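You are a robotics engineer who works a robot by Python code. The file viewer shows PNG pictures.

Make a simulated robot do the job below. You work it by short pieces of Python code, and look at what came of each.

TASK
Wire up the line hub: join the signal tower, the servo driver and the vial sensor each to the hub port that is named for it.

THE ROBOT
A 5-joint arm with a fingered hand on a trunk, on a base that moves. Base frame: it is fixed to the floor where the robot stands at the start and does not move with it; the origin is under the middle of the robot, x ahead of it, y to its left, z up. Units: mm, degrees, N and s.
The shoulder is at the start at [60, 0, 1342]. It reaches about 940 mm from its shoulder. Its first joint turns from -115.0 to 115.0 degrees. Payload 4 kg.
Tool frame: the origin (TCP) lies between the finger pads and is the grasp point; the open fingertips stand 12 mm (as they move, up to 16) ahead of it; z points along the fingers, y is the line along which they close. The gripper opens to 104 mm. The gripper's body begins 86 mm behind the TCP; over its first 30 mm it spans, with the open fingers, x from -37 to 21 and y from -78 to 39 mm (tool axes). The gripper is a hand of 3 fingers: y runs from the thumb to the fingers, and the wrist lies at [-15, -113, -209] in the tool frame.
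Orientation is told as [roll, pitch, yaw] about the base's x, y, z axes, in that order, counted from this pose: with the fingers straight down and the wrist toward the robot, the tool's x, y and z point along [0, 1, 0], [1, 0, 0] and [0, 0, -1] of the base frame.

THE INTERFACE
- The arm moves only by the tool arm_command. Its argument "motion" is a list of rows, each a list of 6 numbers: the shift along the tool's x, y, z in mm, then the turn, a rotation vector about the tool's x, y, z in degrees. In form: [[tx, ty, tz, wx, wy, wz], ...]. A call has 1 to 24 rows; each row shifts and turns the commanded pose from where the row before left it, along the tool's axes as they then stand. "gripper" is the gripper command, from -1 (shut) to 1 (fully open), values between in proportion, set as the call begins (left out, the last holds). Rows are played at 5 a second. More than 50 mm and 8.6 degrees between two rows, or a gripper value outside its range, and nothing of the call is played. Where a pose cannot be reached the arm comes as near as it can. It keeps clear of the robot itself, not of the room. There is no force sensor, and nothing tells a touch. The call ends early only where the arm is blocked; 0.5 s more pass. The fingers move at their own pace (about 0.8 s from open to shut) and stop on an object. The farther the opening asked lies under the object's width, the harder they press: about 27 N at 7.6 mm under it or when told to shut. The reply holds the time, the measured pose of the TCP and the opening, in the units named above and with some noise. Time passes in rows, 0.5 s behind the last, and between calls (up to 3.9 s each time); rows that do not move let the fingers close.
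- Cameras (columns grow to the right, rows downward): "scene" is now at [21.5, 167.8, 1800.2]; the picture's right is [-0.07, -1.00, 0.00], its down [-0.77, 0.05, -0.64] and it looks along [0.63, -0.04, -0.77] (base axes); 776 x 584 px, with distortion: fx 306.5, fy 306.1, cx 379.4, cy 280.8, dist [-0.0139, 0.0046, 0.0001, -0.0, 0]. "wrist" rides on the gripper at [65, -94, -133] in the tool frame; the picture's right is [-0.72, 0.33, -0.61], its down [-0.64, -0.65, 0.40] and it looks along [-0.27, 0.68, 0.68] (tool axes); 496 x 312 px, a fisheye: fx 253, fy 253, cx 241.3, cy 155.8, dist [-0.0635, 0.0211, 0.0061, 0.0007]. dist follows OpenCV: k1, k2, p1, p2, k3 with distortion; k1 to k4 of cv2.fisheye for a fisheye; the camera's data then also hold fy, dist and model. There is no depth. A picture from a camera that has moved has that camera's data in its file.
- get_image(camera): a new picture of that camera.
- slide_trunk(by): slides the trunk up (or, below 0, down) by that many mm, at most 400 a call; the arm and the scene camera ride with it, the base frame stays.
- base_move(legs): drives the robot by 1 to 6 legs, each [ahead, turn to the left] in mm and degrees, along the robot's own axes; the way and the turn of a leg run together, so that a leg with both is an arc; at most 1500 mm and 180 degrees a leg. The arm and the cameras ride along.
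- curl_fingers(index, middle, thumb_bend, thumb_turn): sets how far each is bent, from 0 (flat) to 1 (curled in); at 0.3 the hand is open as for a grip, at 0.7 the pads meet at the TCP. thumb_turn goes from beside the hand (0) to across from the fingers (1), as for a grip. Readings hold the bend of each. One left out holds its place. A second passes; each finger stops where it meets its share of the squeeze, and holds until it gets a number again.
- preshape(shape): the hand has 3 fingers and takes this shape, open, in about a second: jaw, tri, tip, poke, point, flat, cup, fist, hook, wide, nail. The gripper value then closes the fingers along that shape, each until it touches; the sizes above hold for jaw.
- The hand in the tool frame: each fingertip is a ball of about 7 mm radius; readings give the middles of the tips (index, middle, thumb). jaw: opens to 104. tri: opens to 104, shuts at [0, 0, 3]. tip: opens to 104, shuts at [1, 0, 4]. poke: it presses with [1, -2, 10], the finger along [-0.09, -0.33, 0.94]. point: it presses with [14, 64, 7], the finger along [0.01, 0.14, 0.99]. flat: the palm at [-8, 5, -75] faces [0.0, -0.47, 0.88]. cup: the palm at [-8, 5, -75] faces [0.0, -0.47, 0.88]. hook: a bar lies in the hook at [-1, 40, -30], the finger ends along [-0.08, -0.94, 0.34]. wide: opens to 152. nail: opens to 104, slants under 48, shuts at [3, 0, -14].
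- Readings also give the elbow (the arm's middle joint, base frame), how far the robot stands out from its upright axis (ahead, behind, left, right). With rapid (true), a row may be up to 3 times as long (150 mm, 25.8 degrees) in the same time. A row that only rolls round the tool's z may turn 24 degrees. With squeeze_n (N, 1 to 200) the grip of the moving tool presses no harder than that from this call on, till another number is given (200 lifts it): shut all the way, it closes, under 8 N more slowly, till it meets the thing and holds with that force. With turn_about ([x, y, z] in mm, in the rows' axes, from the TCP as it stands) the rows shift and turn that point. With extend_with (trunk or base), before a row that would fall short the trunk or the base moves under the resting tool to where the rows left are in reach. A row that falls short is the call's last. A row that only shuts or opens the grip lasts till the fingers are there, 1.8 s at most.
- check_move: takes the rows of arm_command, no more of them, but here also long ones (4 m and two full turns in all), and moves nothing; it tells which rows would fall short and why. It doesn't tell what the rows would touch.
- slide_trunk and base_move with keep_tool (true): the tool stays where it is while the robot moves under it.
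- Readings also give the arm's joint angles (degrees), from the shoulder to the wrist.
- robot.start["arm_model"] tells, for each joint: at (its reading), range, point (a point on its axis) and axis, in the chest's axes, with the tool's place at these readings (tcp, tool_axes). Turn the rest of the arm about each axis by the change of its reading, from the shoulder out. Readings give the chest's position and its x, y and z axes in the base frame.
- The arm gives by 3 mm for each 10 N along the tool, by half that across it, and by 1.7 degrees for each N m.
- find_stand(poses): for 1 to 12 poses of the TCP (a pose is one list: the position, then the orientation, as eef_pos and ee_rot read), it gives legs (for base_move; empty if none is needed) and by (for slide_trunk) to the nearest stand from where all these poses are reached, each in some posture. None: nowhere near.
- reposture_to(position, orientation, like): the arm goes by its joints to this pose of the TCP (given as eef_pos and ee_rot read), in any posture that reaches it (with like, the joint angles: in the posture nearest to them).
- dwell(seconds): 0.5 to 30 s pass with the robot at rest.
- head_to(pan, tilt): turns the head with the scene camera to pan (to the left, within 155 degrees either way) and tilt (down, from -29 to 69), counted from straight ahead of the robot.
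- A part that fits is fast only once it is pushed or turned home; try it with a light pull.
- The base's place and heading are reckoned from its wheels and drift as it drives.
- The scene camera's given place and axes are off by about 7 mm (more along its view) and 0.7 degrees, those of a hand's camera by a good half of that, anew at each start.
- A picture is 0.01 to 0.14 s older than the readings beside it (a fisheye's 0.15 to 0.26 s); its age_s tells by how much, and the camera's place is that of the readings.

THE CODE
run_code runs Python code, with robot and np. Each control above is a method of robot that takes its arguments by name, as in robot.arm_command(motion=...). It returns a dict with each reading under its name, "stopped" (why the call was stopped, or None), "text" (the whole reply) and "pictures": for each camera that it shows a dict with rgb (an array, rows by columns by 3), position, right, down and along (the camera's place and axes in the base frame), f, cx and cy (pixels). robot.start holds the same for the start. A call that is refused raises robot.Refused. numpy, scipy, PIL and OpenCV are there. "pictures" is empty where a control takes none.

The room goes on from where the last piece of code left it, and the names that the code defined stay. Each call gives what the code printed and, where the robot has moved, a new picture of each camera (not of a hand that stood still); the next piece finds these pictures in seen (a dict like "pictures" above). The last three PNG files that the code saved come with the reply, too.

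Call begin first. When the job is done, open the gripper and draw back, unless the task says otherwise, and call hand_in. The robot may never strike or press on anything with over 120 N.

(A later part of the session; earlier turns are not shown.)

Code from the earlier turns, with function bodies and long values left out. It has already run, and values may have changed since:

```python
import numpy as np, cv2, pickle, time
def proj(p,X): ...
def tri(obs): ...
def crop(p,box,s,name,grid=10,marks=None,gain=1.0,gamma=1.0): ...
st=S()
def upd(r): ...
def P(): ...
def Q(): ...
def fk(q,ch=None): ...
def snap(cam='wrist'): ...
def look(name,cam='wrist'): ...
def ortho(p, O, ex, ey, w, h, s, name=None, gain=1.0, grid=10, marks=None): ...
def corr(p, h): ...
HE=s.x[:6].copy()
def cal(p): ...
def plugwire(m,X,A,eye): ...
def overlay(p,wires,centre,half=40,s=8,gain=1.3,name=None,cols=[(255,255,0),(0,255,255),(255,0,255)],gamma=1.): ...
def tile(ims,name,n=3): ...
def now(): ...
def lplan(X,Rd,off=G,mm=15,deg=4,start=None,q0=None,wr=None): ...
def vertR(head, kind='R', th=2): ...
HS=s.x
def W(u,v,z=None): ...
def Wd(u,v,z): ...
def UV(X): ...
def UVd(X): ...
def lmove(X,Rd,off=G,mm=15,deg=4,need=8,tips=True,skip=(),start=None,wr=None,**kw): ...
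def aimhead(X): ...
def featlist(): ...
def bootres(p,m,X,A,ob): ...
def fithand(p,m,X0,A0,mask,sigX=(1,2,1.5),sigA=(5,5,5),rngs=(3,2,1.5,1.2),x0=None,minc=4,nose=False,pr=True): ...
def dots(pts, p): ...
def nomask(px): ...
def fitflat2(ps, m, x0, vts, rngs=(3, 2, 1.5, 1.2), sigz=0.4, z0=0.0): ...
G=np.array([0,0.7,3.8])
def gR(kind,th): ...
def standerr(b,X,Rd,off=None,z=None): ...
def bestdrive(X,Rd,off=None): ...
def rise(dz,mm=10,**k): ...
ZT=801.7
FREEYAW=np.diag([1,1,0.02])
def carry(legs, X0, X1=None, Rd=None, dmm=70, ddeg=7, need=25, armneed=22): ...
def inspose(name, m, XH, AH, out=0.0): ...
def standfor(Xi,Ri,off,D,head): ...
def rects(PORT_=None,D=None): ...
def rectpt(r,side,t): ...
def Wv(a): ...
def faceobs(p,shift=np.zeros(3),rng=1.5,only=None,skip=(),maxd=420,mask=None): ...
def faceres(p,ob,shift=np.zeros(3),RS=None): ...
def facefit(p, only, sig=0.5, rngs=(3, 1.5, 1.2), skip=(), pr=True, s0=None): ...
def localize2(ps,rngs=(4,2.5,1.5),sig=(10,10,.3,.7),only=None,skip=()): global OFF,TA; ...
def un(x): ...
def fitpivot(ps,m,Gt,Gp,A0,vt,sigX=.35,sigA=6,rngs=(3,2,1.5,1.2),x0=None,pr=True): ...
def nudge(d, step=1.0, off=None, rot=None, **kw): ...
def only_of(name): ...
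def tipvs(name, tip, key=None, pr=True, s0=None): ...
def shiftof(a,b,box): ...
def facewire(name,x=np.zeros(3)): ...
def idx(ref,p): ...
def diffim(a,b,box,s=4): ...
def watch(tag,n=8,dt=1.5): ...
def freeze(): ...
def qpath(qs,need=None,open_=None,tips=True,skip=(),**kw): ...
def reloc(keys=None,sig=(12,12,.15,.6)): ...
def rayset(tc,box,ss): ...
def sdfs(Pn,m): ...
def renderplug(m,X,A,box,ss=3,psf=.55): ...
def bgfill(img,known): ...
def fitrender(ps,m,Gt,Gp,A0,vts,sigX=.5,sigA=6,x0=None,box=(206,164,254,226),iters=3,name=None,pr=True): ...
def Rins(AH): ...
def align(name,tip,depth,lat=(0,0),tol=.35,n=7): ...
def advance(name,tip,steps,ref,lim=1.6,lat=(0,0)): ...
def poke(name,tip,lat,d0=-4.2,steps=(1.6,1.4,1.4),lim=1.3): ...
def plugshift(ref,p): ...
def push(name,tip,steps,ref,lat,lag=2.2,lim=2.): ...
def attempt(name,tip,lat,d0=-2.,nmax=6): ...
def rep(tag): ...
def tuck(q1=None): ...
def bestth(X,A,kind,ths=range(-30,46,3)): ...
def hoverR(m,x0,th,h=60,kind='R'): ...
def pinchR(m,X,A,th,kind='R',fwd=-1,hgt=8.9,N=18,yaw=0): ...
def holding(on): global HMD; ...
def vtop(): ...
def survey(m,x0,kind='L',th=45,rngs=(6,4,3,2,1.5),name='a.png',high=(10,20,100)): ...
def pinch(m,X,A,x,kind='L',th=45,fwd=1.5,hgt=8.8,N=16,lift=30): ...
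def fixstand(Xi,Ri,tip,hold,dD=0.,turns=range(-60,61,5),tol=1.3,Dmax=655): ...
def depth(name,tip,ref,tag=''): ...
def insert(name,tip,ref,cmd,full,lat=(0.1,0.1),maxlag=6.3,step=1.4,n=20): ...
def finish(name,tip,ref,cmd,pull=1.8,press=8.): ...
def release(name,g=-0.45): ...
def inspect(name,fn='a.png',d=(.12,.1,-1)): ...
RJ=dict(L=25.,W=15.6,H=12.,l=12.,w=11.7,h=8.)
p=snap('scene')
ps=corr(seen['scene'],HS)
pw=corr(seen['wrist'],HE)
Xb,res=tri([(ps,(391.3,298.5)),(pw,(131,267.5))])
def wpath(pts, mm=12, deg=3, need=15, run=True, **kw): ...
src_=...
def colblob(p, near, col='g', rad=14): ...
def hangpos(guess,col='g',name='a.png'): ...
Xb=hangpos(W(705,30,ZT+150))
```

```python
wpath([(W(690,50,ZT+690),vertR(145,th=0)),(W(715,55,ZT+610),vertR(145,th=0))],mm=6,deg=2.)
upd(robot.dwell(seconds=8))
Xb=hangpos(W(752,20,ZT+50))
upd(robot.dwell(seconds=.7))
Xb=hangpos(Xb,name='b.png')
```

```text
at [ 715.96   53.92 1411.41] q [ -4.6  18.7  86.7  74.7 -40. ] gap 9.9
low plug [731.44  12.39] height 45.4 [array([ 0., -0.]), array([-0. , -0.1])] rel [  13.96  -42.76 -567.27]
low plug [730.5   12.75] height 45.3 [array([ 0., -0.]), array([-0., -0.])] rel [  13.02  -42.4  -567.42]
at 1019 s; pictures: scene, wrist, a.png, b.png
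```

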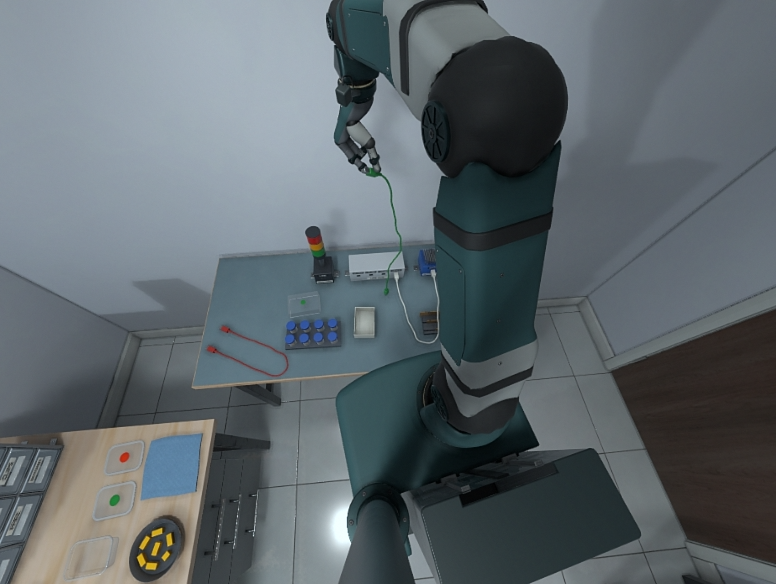

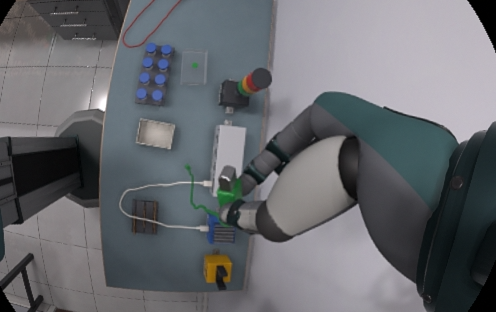

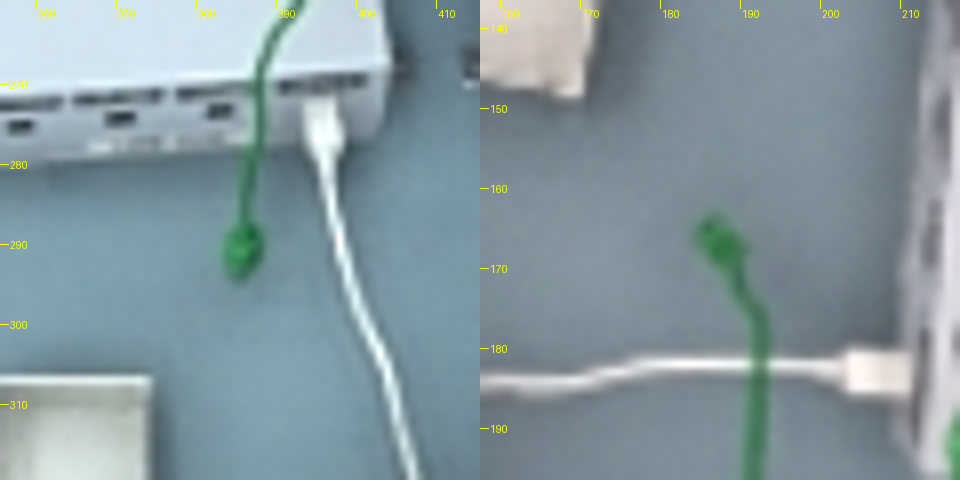

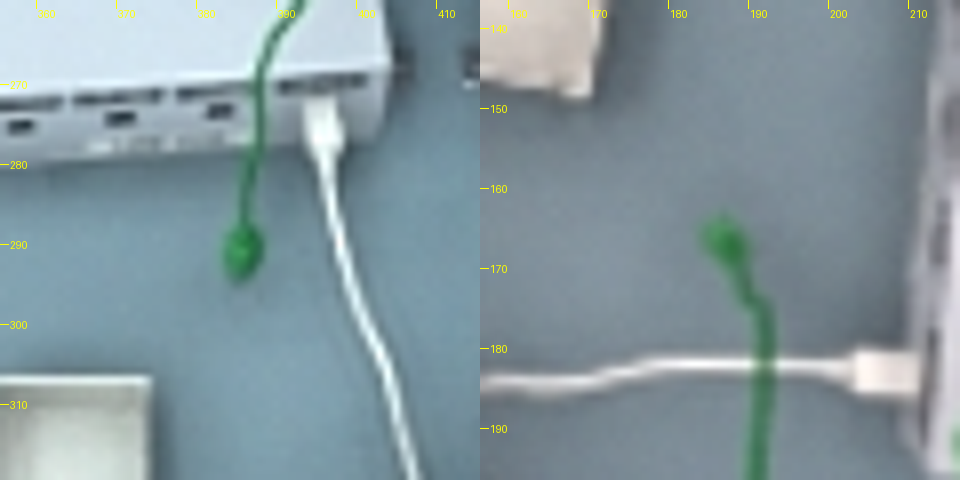

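```python
Rv=vertR(145,th=0)
wpath([(W(764,64,ZT+604),Rv)],mm=3); upd(robot.dwell(seconds=2))
wpath([(W(764,64,ZT+587),Rv),(W(704,62,ZT+576),Rv),(W(644,60,ZT+522),Rv),(W(590,58,ZT+462),Rv)],mm=6)
upd(robot.dwell(seconds=1))
p=cal(look('tmp')); ps=corr(snap('scene'),HS)
tile([ortho(c,W(700,60,ZT+6),Wd(0,-1,0),Wd(1,0,0),260,260,2.4,gain=1.3,grid=20) for c in (ps,p)],'a.png')
```

```text
at [ 764.04   64.87 1405.87] q [ -4.3  27.5  74.6  77.7 -40. ] gap 9.9
at [ 590.45   59.8  1263.87] q [-10.4  10.6 124.1  45.1 -33.5] gap 9.9
at 1041 s; pictures: scene, wrist, a.png
```

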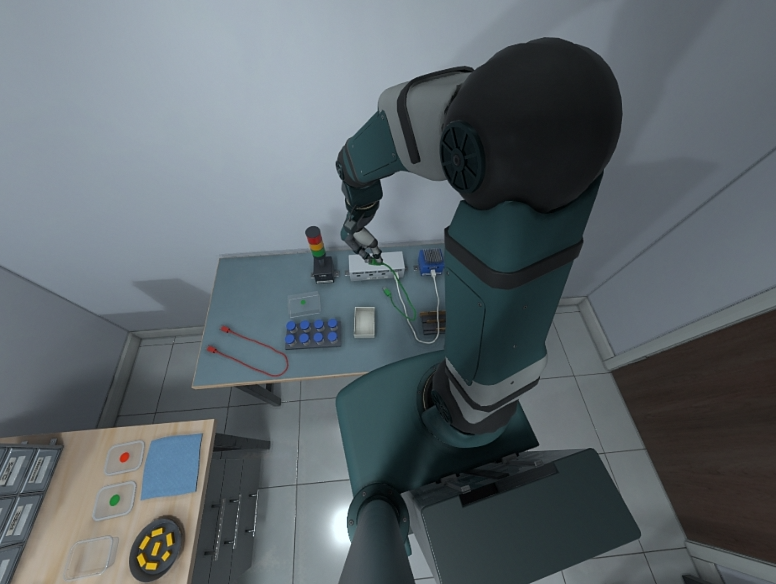

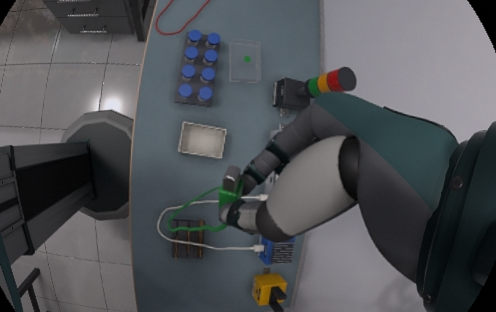

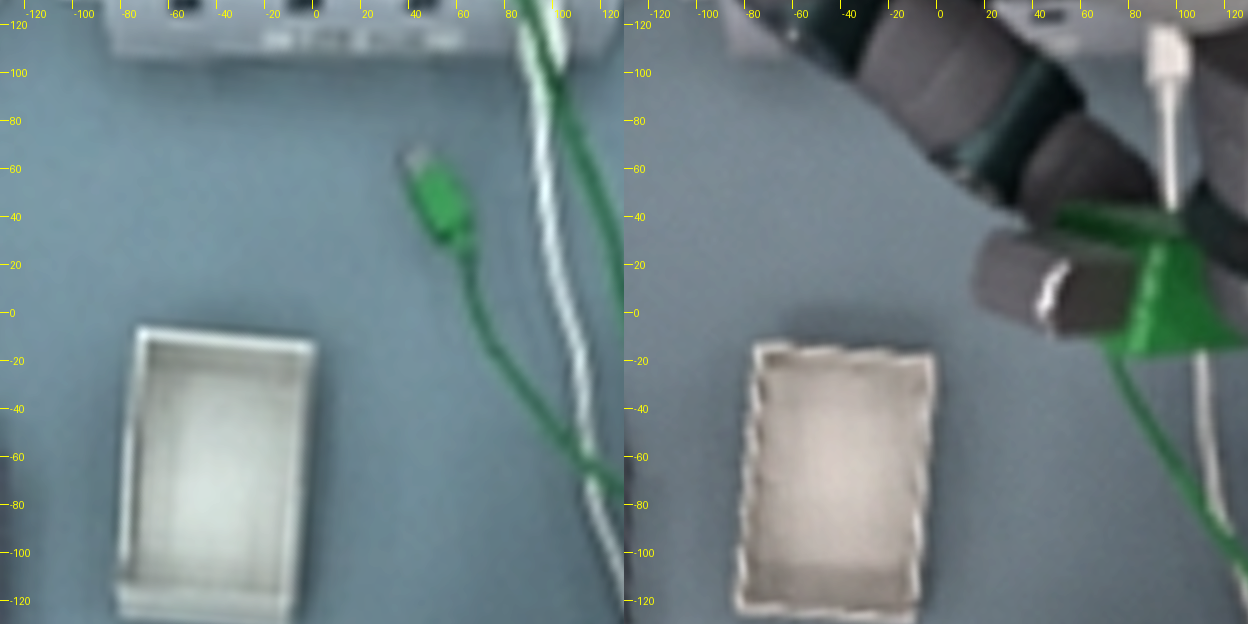

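```python
src_='''
def two(u=640,v=90,w=420,h=380,s=1.6,name='a.png',z=6):
    p=cal(look('tmp')); ps=corr(snap('scene'),HS)
    tile([ortho(c,W(u,v,ZT+z),Wd(0,-1,0),Wd(1,0,0),w,h,s,gain=1.3,grid=20) for c in (ps,p)],name); return ps,p
'''
open('lib35.py','w').write(src_); exec(src_)
wpath([(W(570,120,ZT+455),vertR(135,th=0)),(W(560,175,ZT+425),vertR(120,th=0))],mm=6)
upd(robot.dwell(seconds=1)); two()
```

```text
at [ 559.09  174.44 1227.27] q [-25.   18.7 120.2  41.4   5.6] gap 9.9
at 1051 s; pictures: scene, wrist, a.png
```

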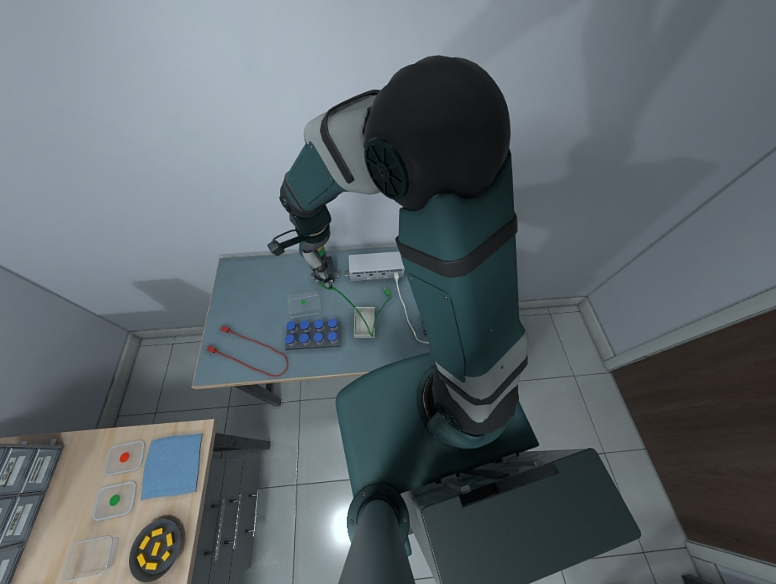

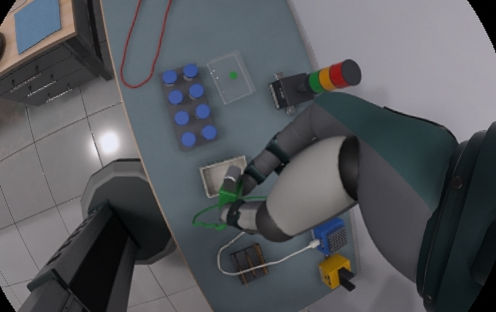

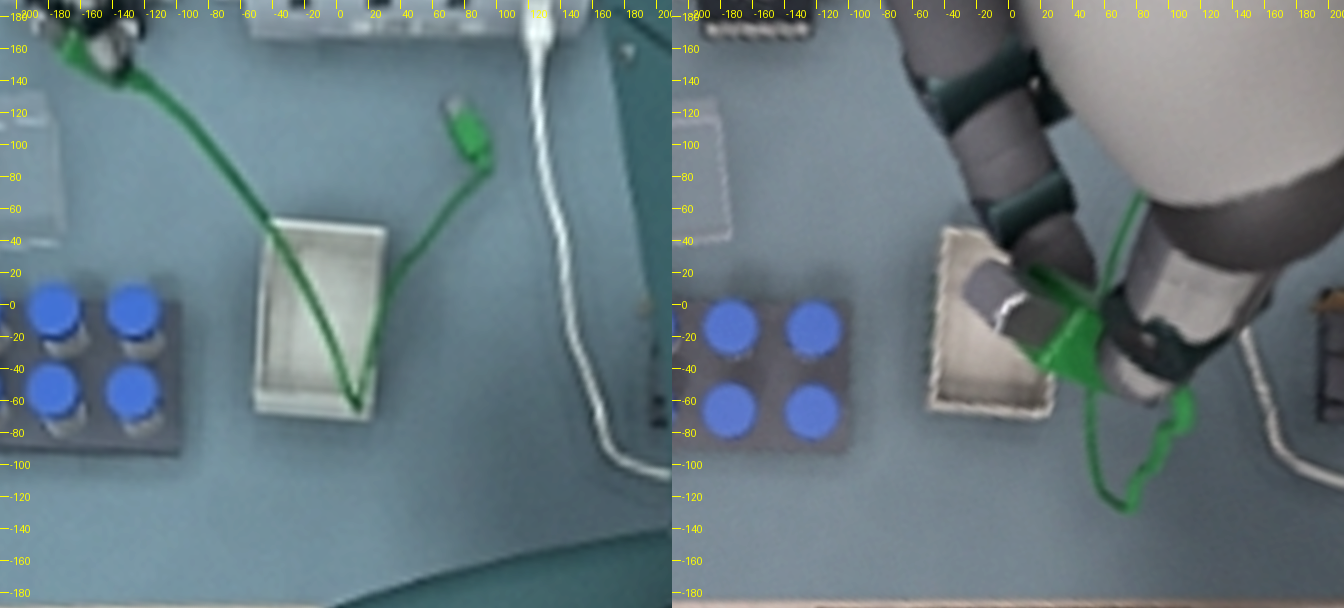

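```python
Rv=vertR(145,th=0)
wpath([(W(640,120,ZT+520),vertR(135,th=0)),(W(720,75,ZT+590),Rv),(W(745,72,ZT+612),Rv),(W(770,72,ZT+606),Rv)],mm=6)
upd(robot.dwell(seconds=6))
Xb=hangpos(W(784,30,ZT+42),name='b.png')
```

```text
at [ 769.22   70.96 1407.57] q [ -4.8  28.8  72.3  78.7 -39.2] gap 9.9
low plug [770.    34.19] height 37.3 [array([ 0.1, -0. ]), array([-0. , -0.1])] rel [  -0.54  -38.19 -571.15]
at 1073 s; pictures: scene, wrist, b.png
```

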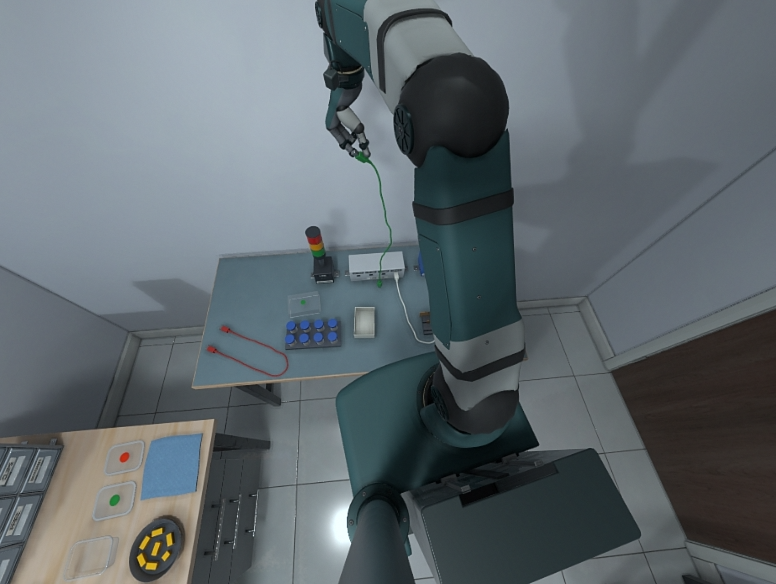

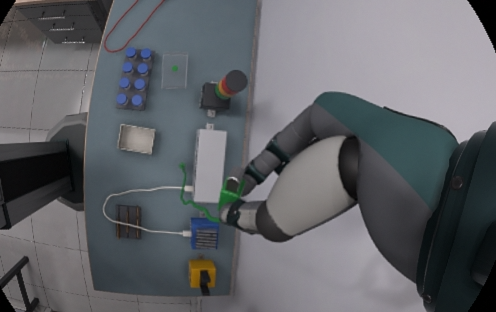

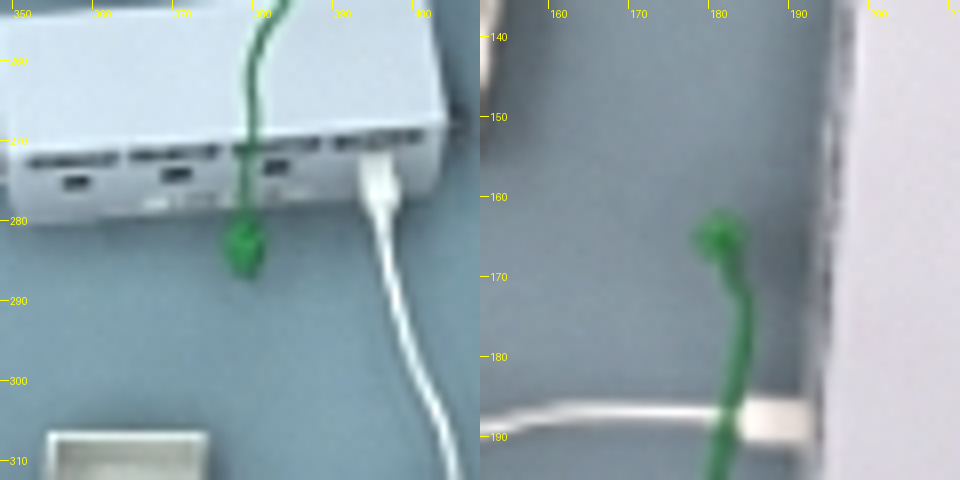

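```python
Rv=vertR(118,th=0)
wpath([(W(770,72,ZT+606),Rv)],mm=3,deg=1.); upd(robot.dwell(seconds=5))
Xb=hangpos(W(755,35,ZT+38),name='b.png')
d=np.array([783,28])-UV(Xb)[:2]; c=UV(now()[0]+now()[1]@G)[:2]+d; print(c)
wpath([(W(*c,ZT+604),Rv)],mm=2); upd(robot.dwell(seconds=3))
wpath([(W(*c,ZT+591),Rv),(W(c[0]-60,c[1]+12,ZT+580),Rv),(W(c[0]-120,c[1]+35,ZT+528),Rv),(W(c[0]-180,c[1]+55,ZT+466),Rv)],mm=6)
upd(robot.dwell(seconds=1)); two()
```

```text
at [ 769.06   72.16 1407.52] q [ -3.   29.3  71.6  79.1 -14.3] gap 9.9
low plug [750.04  42.22] height 36.3 [array([-0.1,  0. ]), array([0. , 0.1])] rel [ -20.51  -30.87 -572.48]
[801.76  57.9 ]
at [ 803.42   57.61 1406.09] q [ -0.8  35.6  61.8  82.7 -16.4] gap 9.9
at [ 621.87  114.51 1267.14] q [-13.2  17.4 113.9  48.8  -4. ] gap 9.9
at 1108 s; pictures: scene, wrist, b.png, a.png
```

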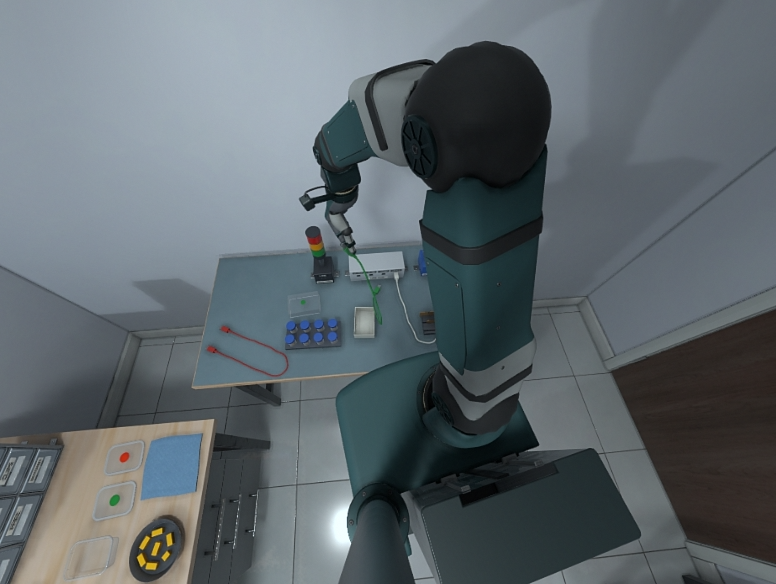

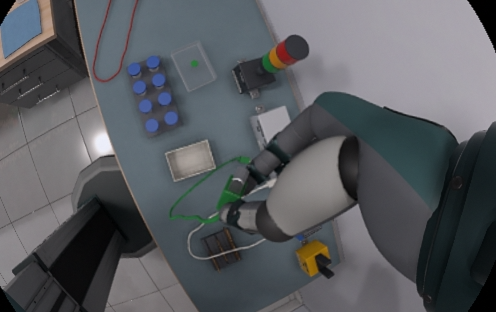

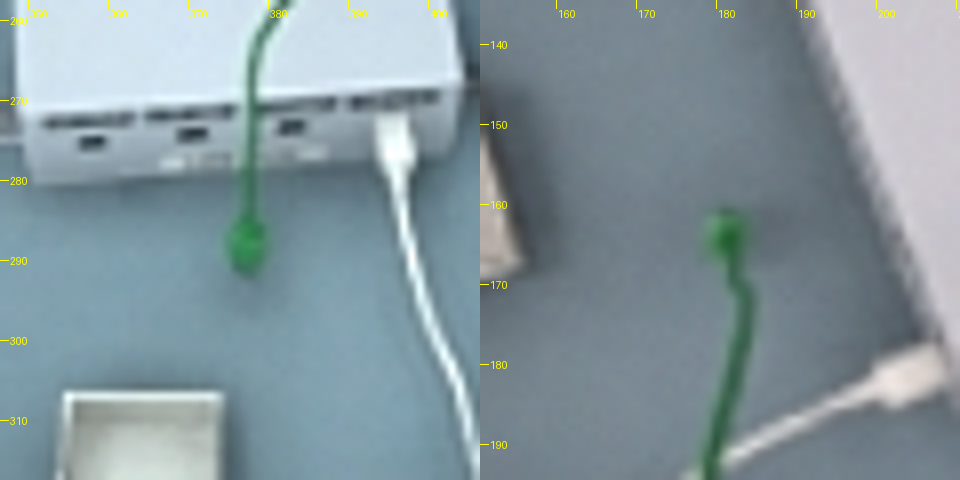

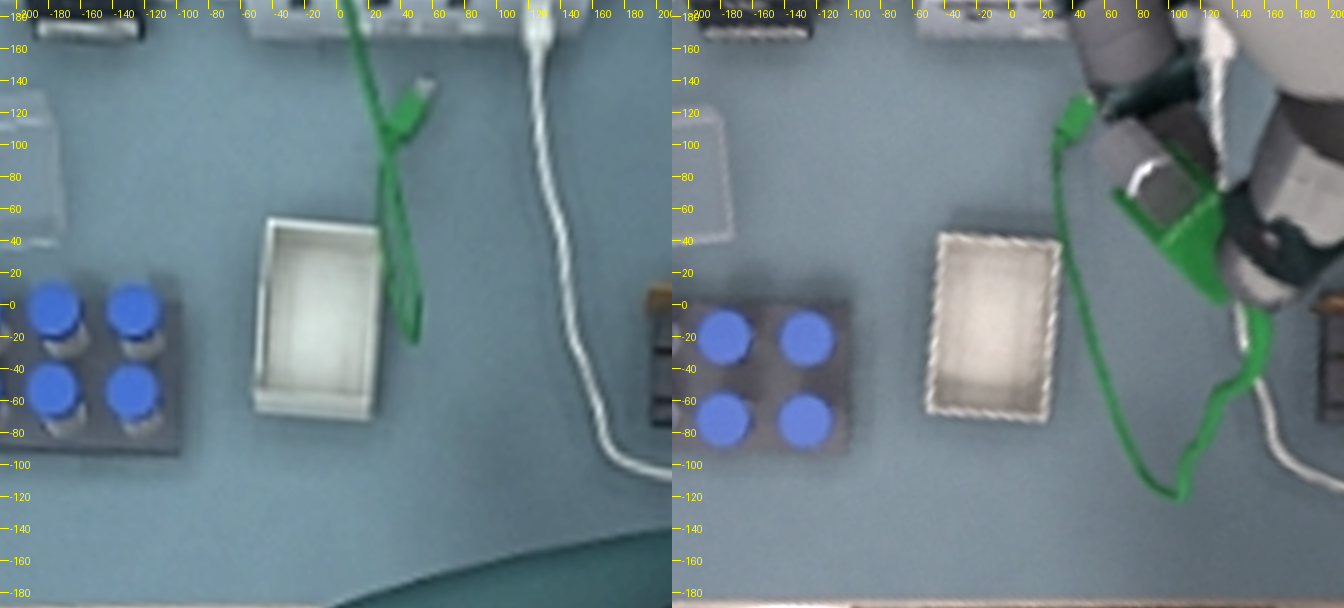

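```python
src_='''
def cablepts(p,col='g'):
    I=p['rgb'].astype(np.float32); m=(I[...,1]-np.maximum(I[...,0],I[...,2])) if col=='g' else (I[...,0]-np.maximum(I[...,1],I[...,2]))-8
    return m
'''
ps=corr(seen['scene'],HS); pw=corr(seen['wrist'],HE)
Xa,res=tri([(ps,(381,324)),(pw,(169,216))]); print('apex',UV(Xa)[:2],Xa[2]-ZT,res)
wpath([(W(545,120,ZT+420),vertR(115,th=0)),(W(510,130,ZT+360),vertR(105,th=0))],mm=6)
upd(robot.dwell(seconds=1)); two()
```

```text
apex [540.21  45.91] 194.4419404441703 [array([ 0.7, -0.4]), array([-1. , -0.9])]
at [ 510.23  130.95 1160.46] q [-22.1  19.6 135.7  24.3  18.1] gap 9.9
at 1116 s; pictures: scene, wrist, a.png
```

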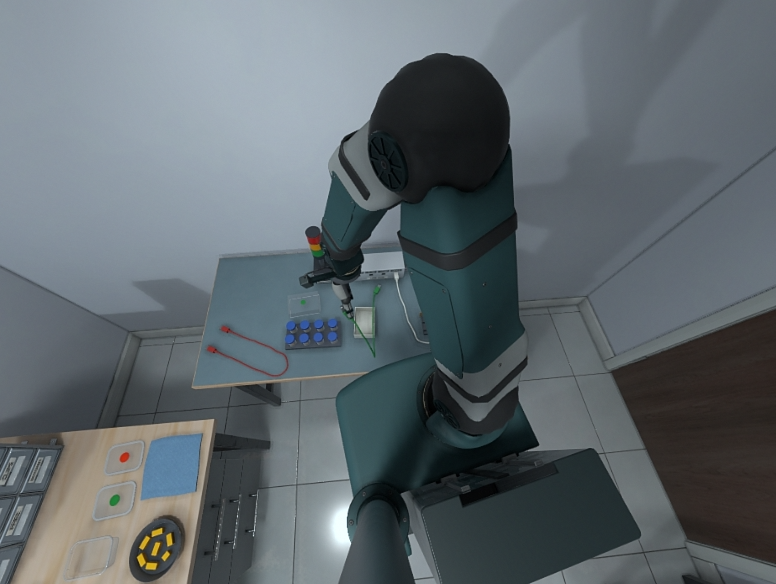

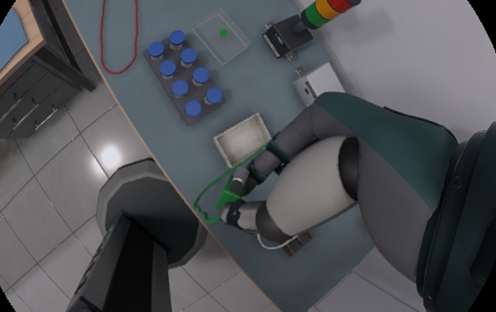

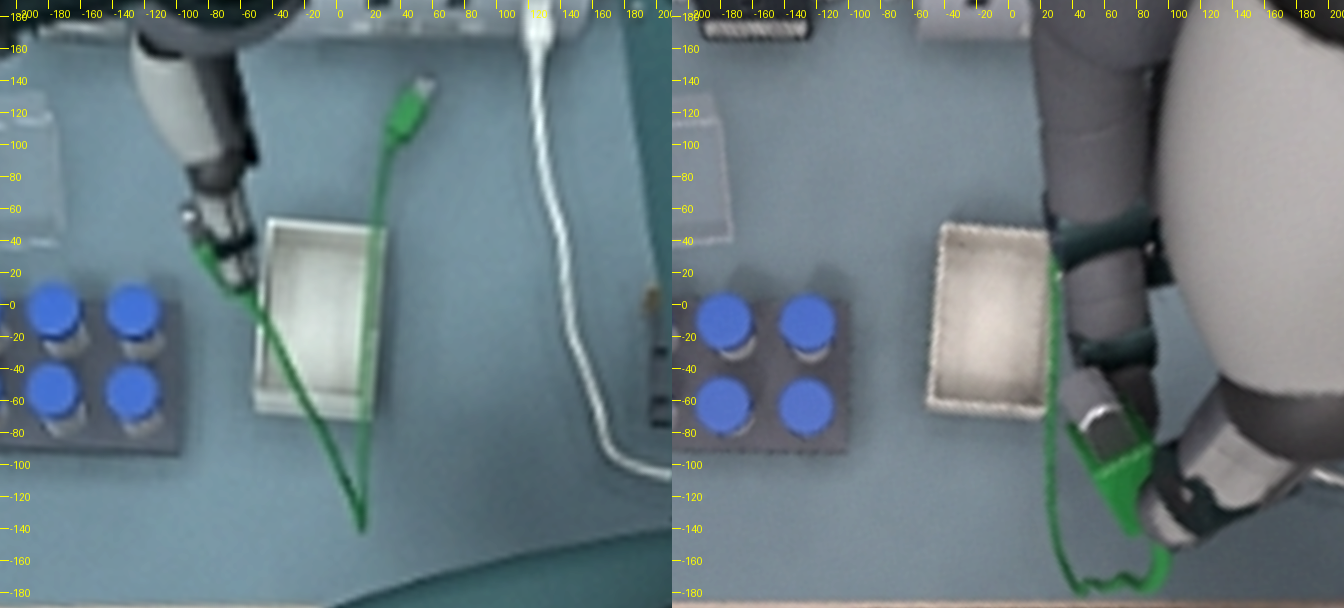

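```python
wpath([(W(510,100,ZT+385),vertR(112,th=0)),(W(510,60,ZT+375),vertR(118,th=0)),(W(515,65,ZT+300),vertR(112,th=0))],mm=6)
upd(robot.dwell(seconds=1)); two(u=610)
```

```text
at [ 515.84   63.53 1101.8 ] q [-12.   28.7 138.8  12.6   0.8] gap 9.9
at 1124 s; pictures: scene, wrist, a.png
```

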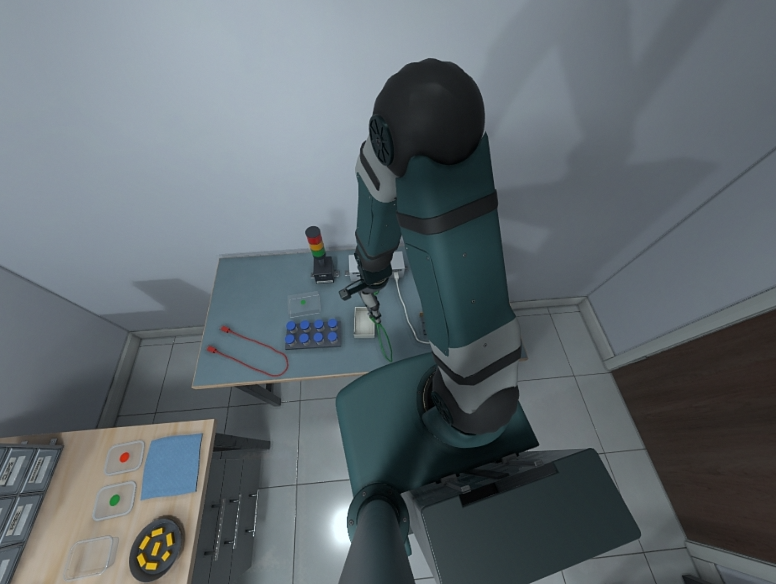

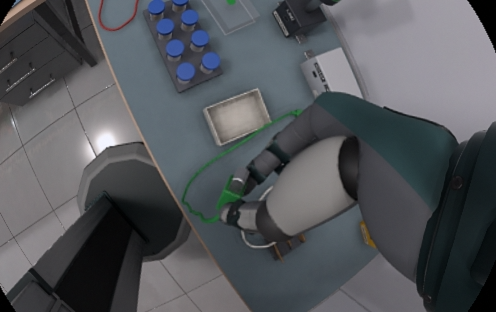

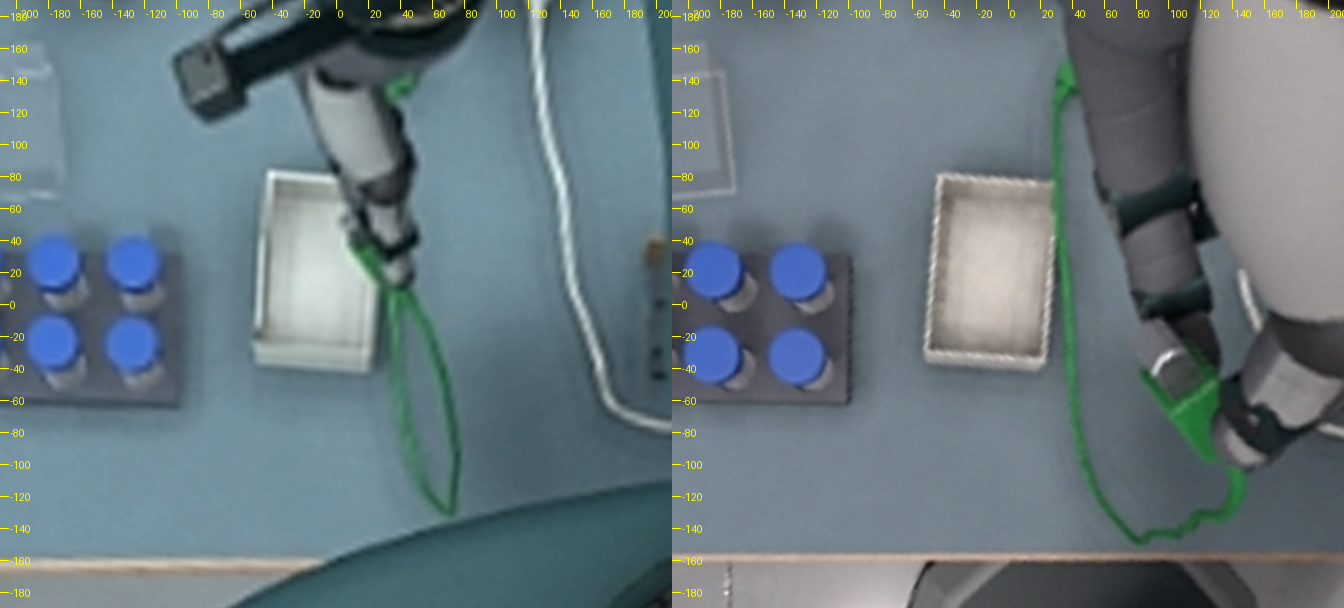

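```python
wpath([(W(515,75,ZT+265),vertR(105,th=0)),(W(520,130,ZT+225),vertR(80,th=0)),(W(560,180,ZT+190),vertR(45,th=0)),(W(620,185,ZT+165),vertR(15,th=0))],mm=6)
upd(robot.dwell(seconds=1)); two(u=610)
```

```text
at [619.38 184.87 965.94] q [-19.5  57.6 113.4   9.2 105.1] gap 9.9
at 1135 s; pictures: scene, wrist, a.png
```

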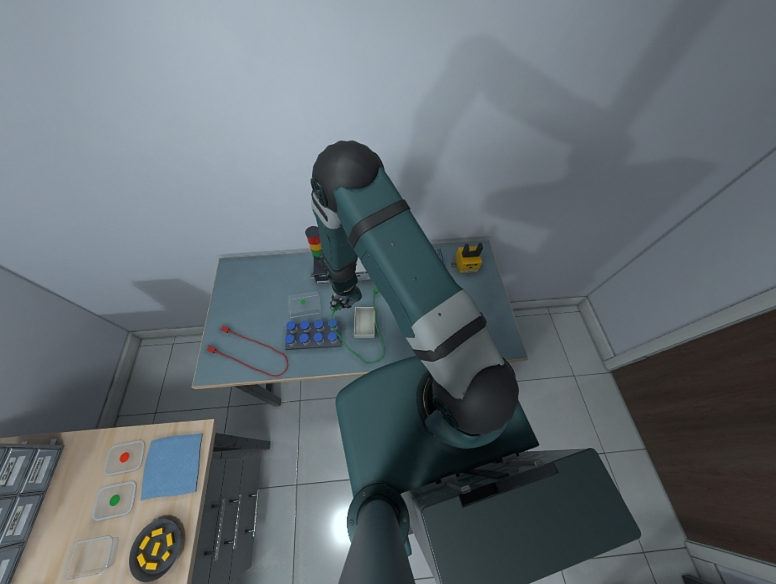

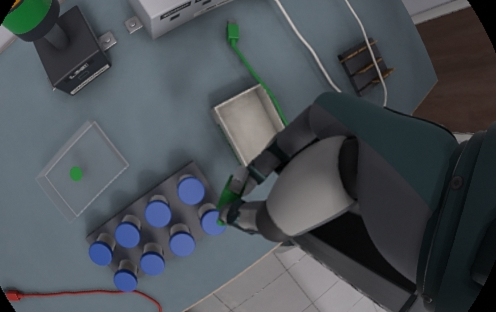

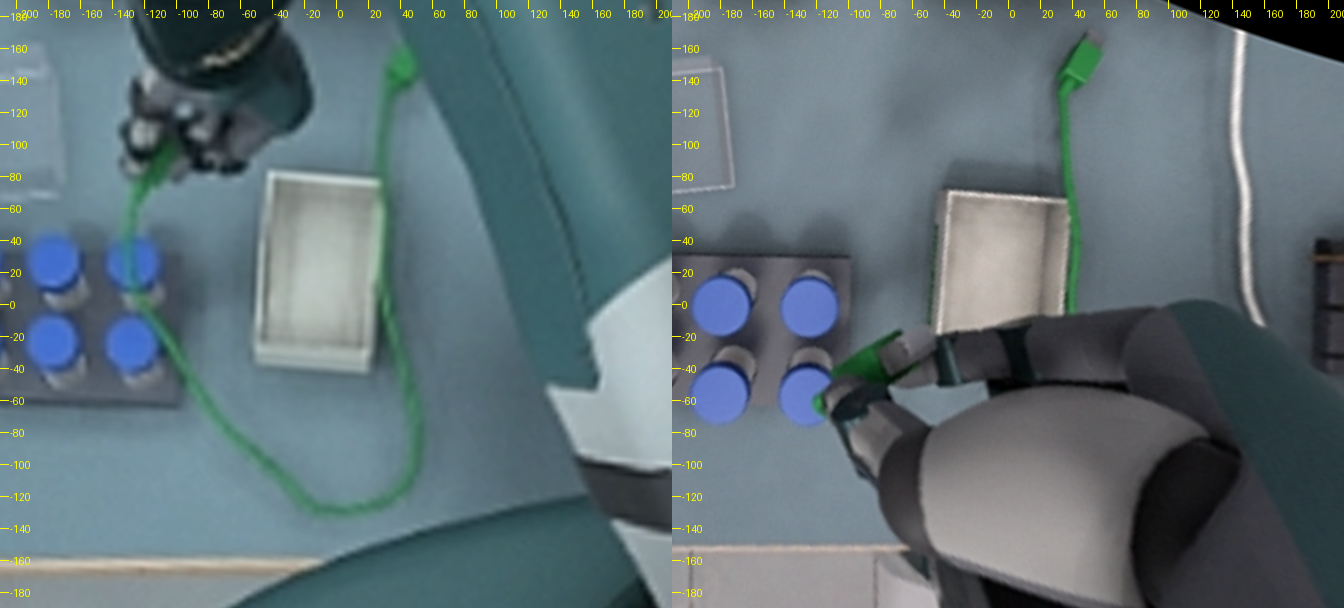

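```python
wpath([(W(560,180,ZT+190),vertR(45,th=0)),(W(520,130,ZT+225),vertR(80,th=0)),(W(515,75,ZT+265),vertR(105,th=0)),(W(520,65,ZT+350),vertR(115,th=0)),(W(580,65,ZT+470),vertR(118,th=0))],mm=9)
wpath([(W(570,45,ZT+470),vertR(120,th=0)),(W(530,45,ZT+400),vertR(120,th=0)),(W(515,45,ZT+330),vertR(116,th=0))],mm=6)
upd(robot.dwell(seconds=1)); two(u=610)
```

```text
at [ 580.22   65.56 1271.56] q [ -9.    8.8 125.   46.1  -8.1] gap 9.9
at [ 514.2    44.45 1131.47] q [ -9.2  22.2 140.9  17.   -6. ] gap 9.9
at 1157 s; pictures: scene, wrist, a.png
```

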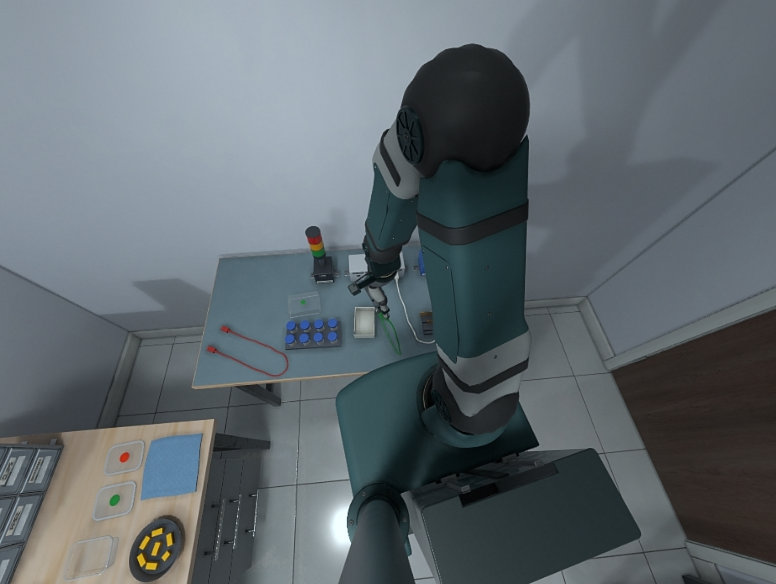

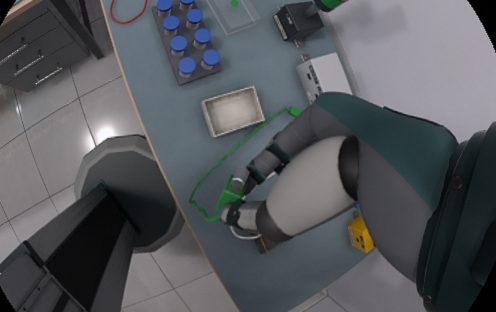

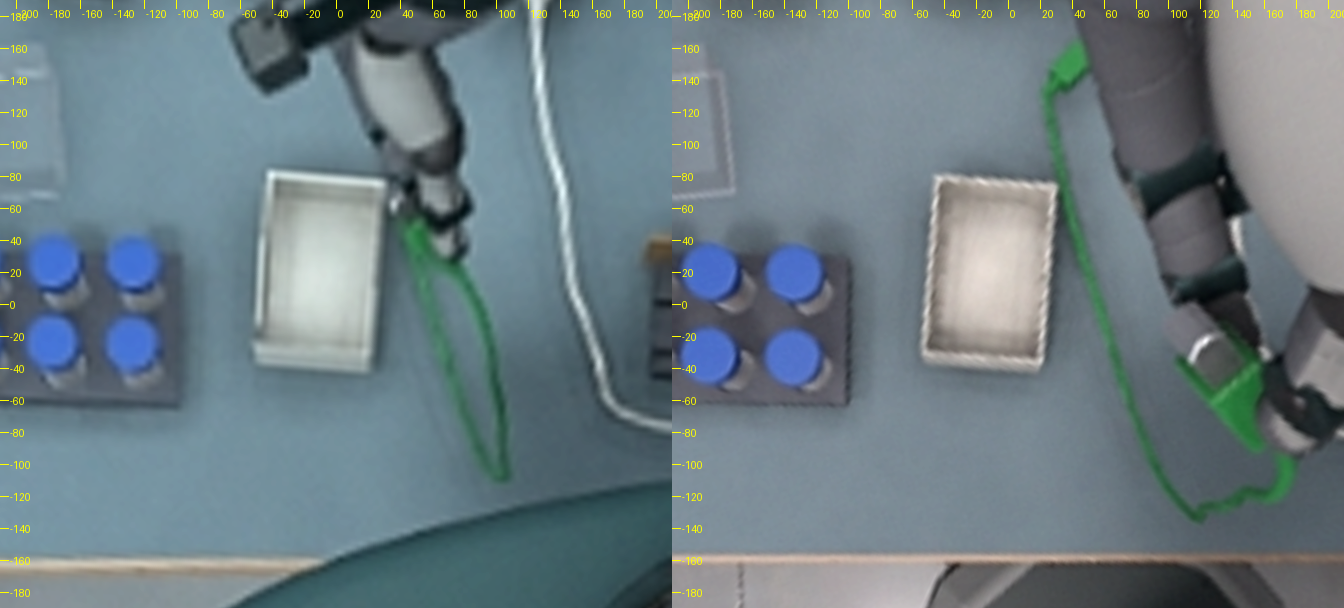

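```python
wpath([(W(520,45,ZT+290),vertR(100,th=0))],mm=6)
p=cal(look('tmp')); ps=corr(snap('scene'),HS)
X,A,x=fitflat2([p],RJ,[758,50,-45],[None],rngs=(4,3,2,1.5),sigz=.1)
tile([overlay(p,[plugwire(RJ,X,A,p['position'])],X,half=25,s=10,gain=1.5),overlay(p,[],X,half=25,s=10,gain=1.5)],'a.png')
```

```text
at [ 519.95   45.11 1091.85] q [ -6.9  30.3 139.6  10.2   8.1] gap 9.9
fit u,v,head,dz [757.89  49.5  -47.3    0.  ] n [89] med 0.1
at 1162 s; pictures: scene, wrist, a.png
```

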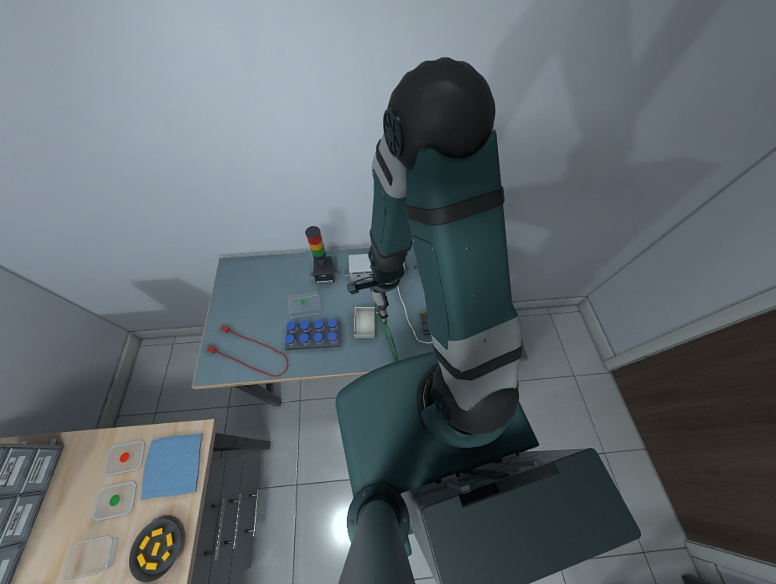

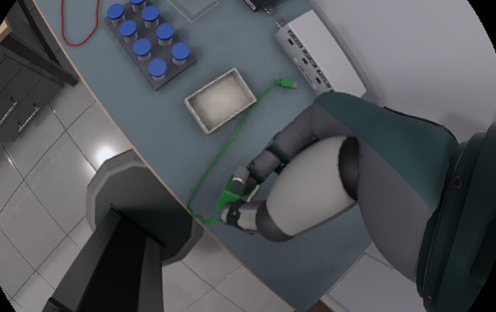

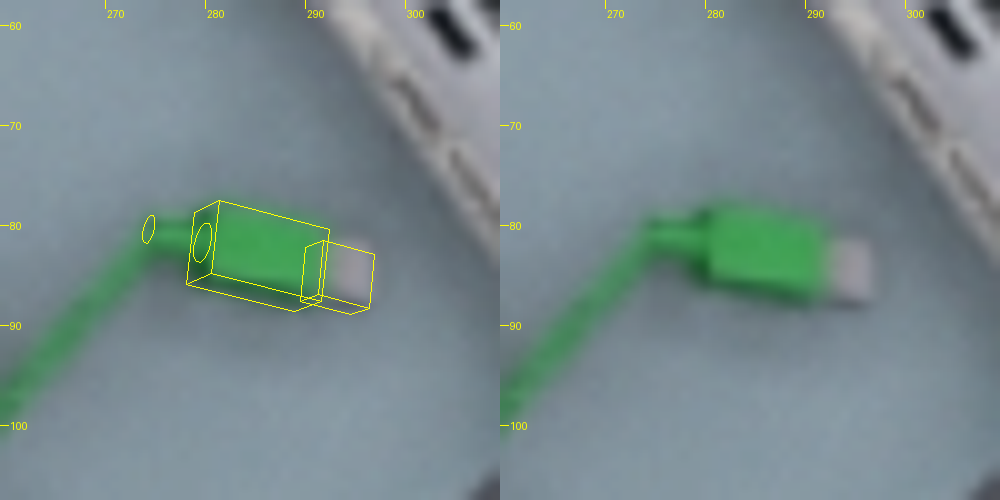

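```python
Rv=vertR(133,th=0)
wpath([(W(530,45,ZT+380),vertR(120,th=0)),(W(640,55,ZT+515),vertR(128,th=0)),(W(740,60,ZT+592),Rv),(W(765,62,ZT+614),Rv),(W(780,62,ZT+608),Rv)],mm=8)
upd(robot.dwell(seconds=7))
Xb=hangpos(W(772,28,ZT+38),name='b.png')
d=np.array([786,28])-UV(Xb)[:2]; c=UV(now()[0]+now()[1]@G)[:2]+d; hz=UV(now()[0]+now()[1]@G)[2]-Xb[2]+20; print(c,hz)
wpath([(W(*c,ZT+hz+14),Rv)],mm=2); upd(robot.dwell(seconds=3))
wpath([(W(*c,ZT+hz),Rv),(W(c[0]-60,c[1]+5,ZT+hz-11),Rv),(W(c[0]-120,c[1]+10,ZT+hz-62),Rv),(W(c[0]-180,c[1]+15,ZT+hz-122),vertR(125,th=0))],mm=6)
upd(robot.dwell(seconds=1)); two()
```

```text
at [ 780.37   63.28 1410.95] q [ -3.   30.7  68.8  80.3 -29.5] gap 9.9
low plug [762.77  34.03] height 39.5 [array([-0.1,  0. ]), array([0. , 0.2])] rel [ -17.73  -30.92 -572.49]
[802.3  57.7] 589.6113869781661
at [ 801.69   56.58 1405.85] q [ -1.8  35.   62.7  82.1 -30.6] gap 9.9
at [ 623.34   74.   1270.06] q [ -8.7  15.4 116.3  48.6 -15.1] gap 9.9
at 1201 s; pictures: scene, wrist, b.png, a.png
```

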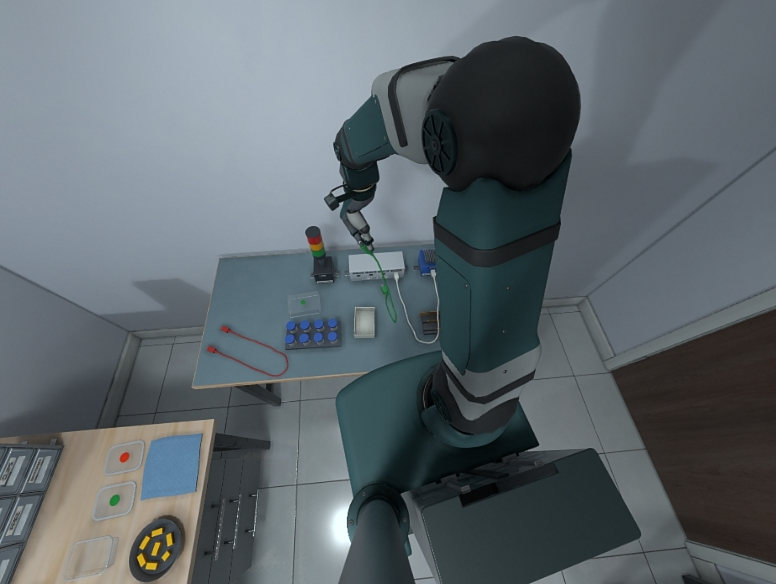

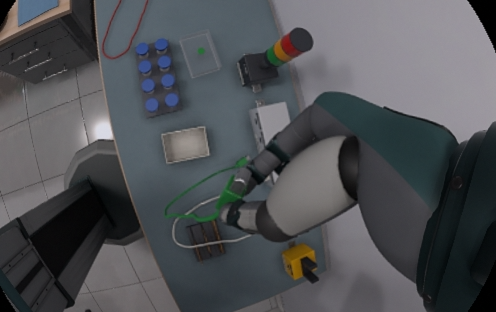

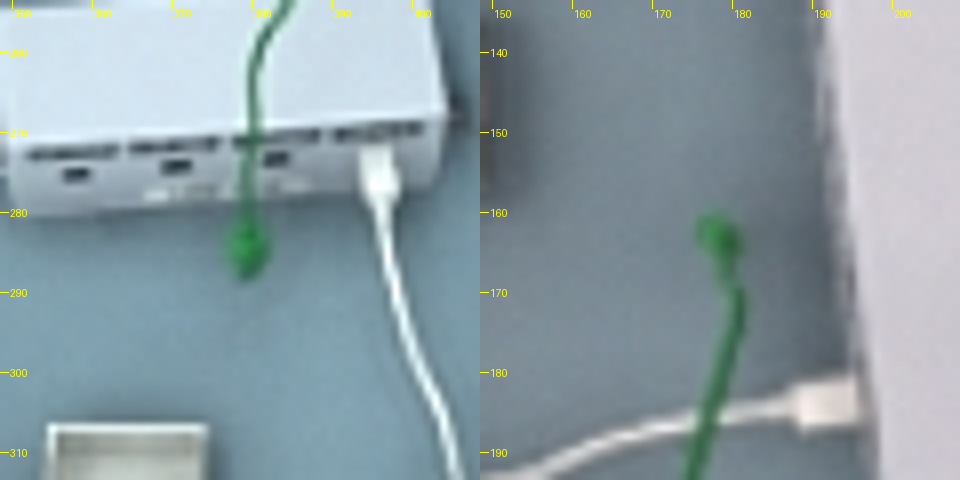

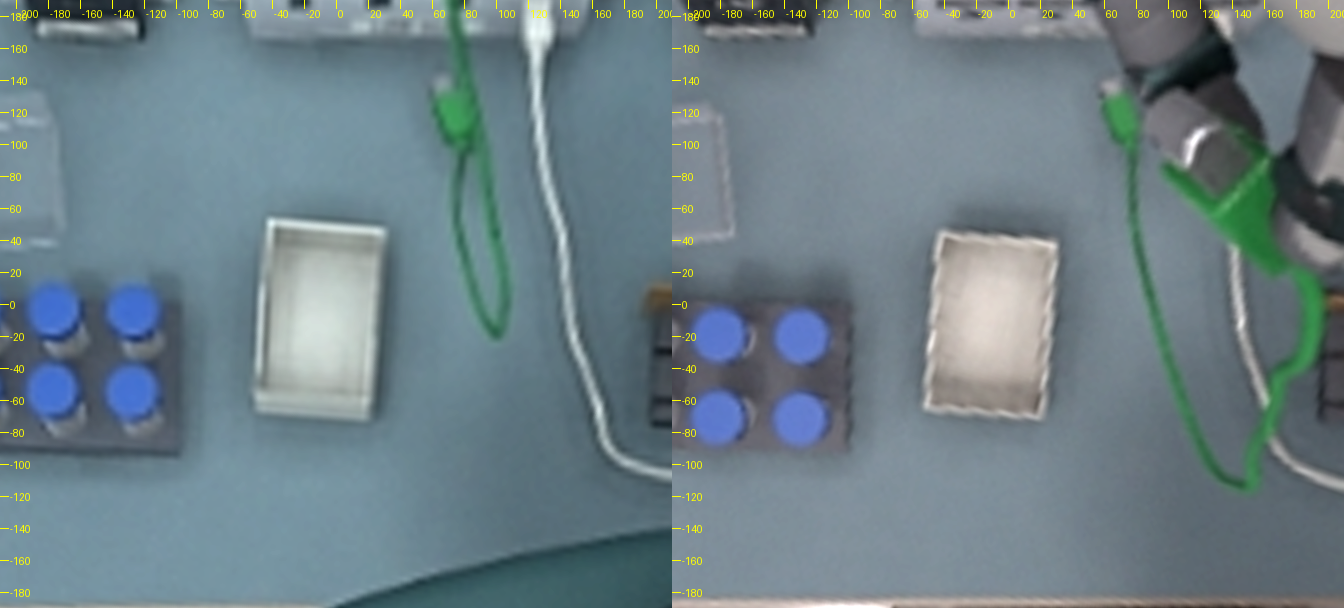

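```python
wpath([(W(600,110,ZT+476),vertR(105,th=0))],mm=4,deg=1.5)
upd(robot.dwell(seconds=1)); ps,p=two()
X,A,x=fitflat2([p],RJ,[758,20,10],[None],rngs=(4,3,2,1.5),sigz=.1)
```

```text
at [ 599.61  110.91 1278.61] q [-12.9  12.6 118.5  48.9   8.5] gap 9.9
fit u,v,head,dz [758.  20.  10.   0.] n [0] med 0.0
at 1206 s; pictures: scene, wrist, a.png
```

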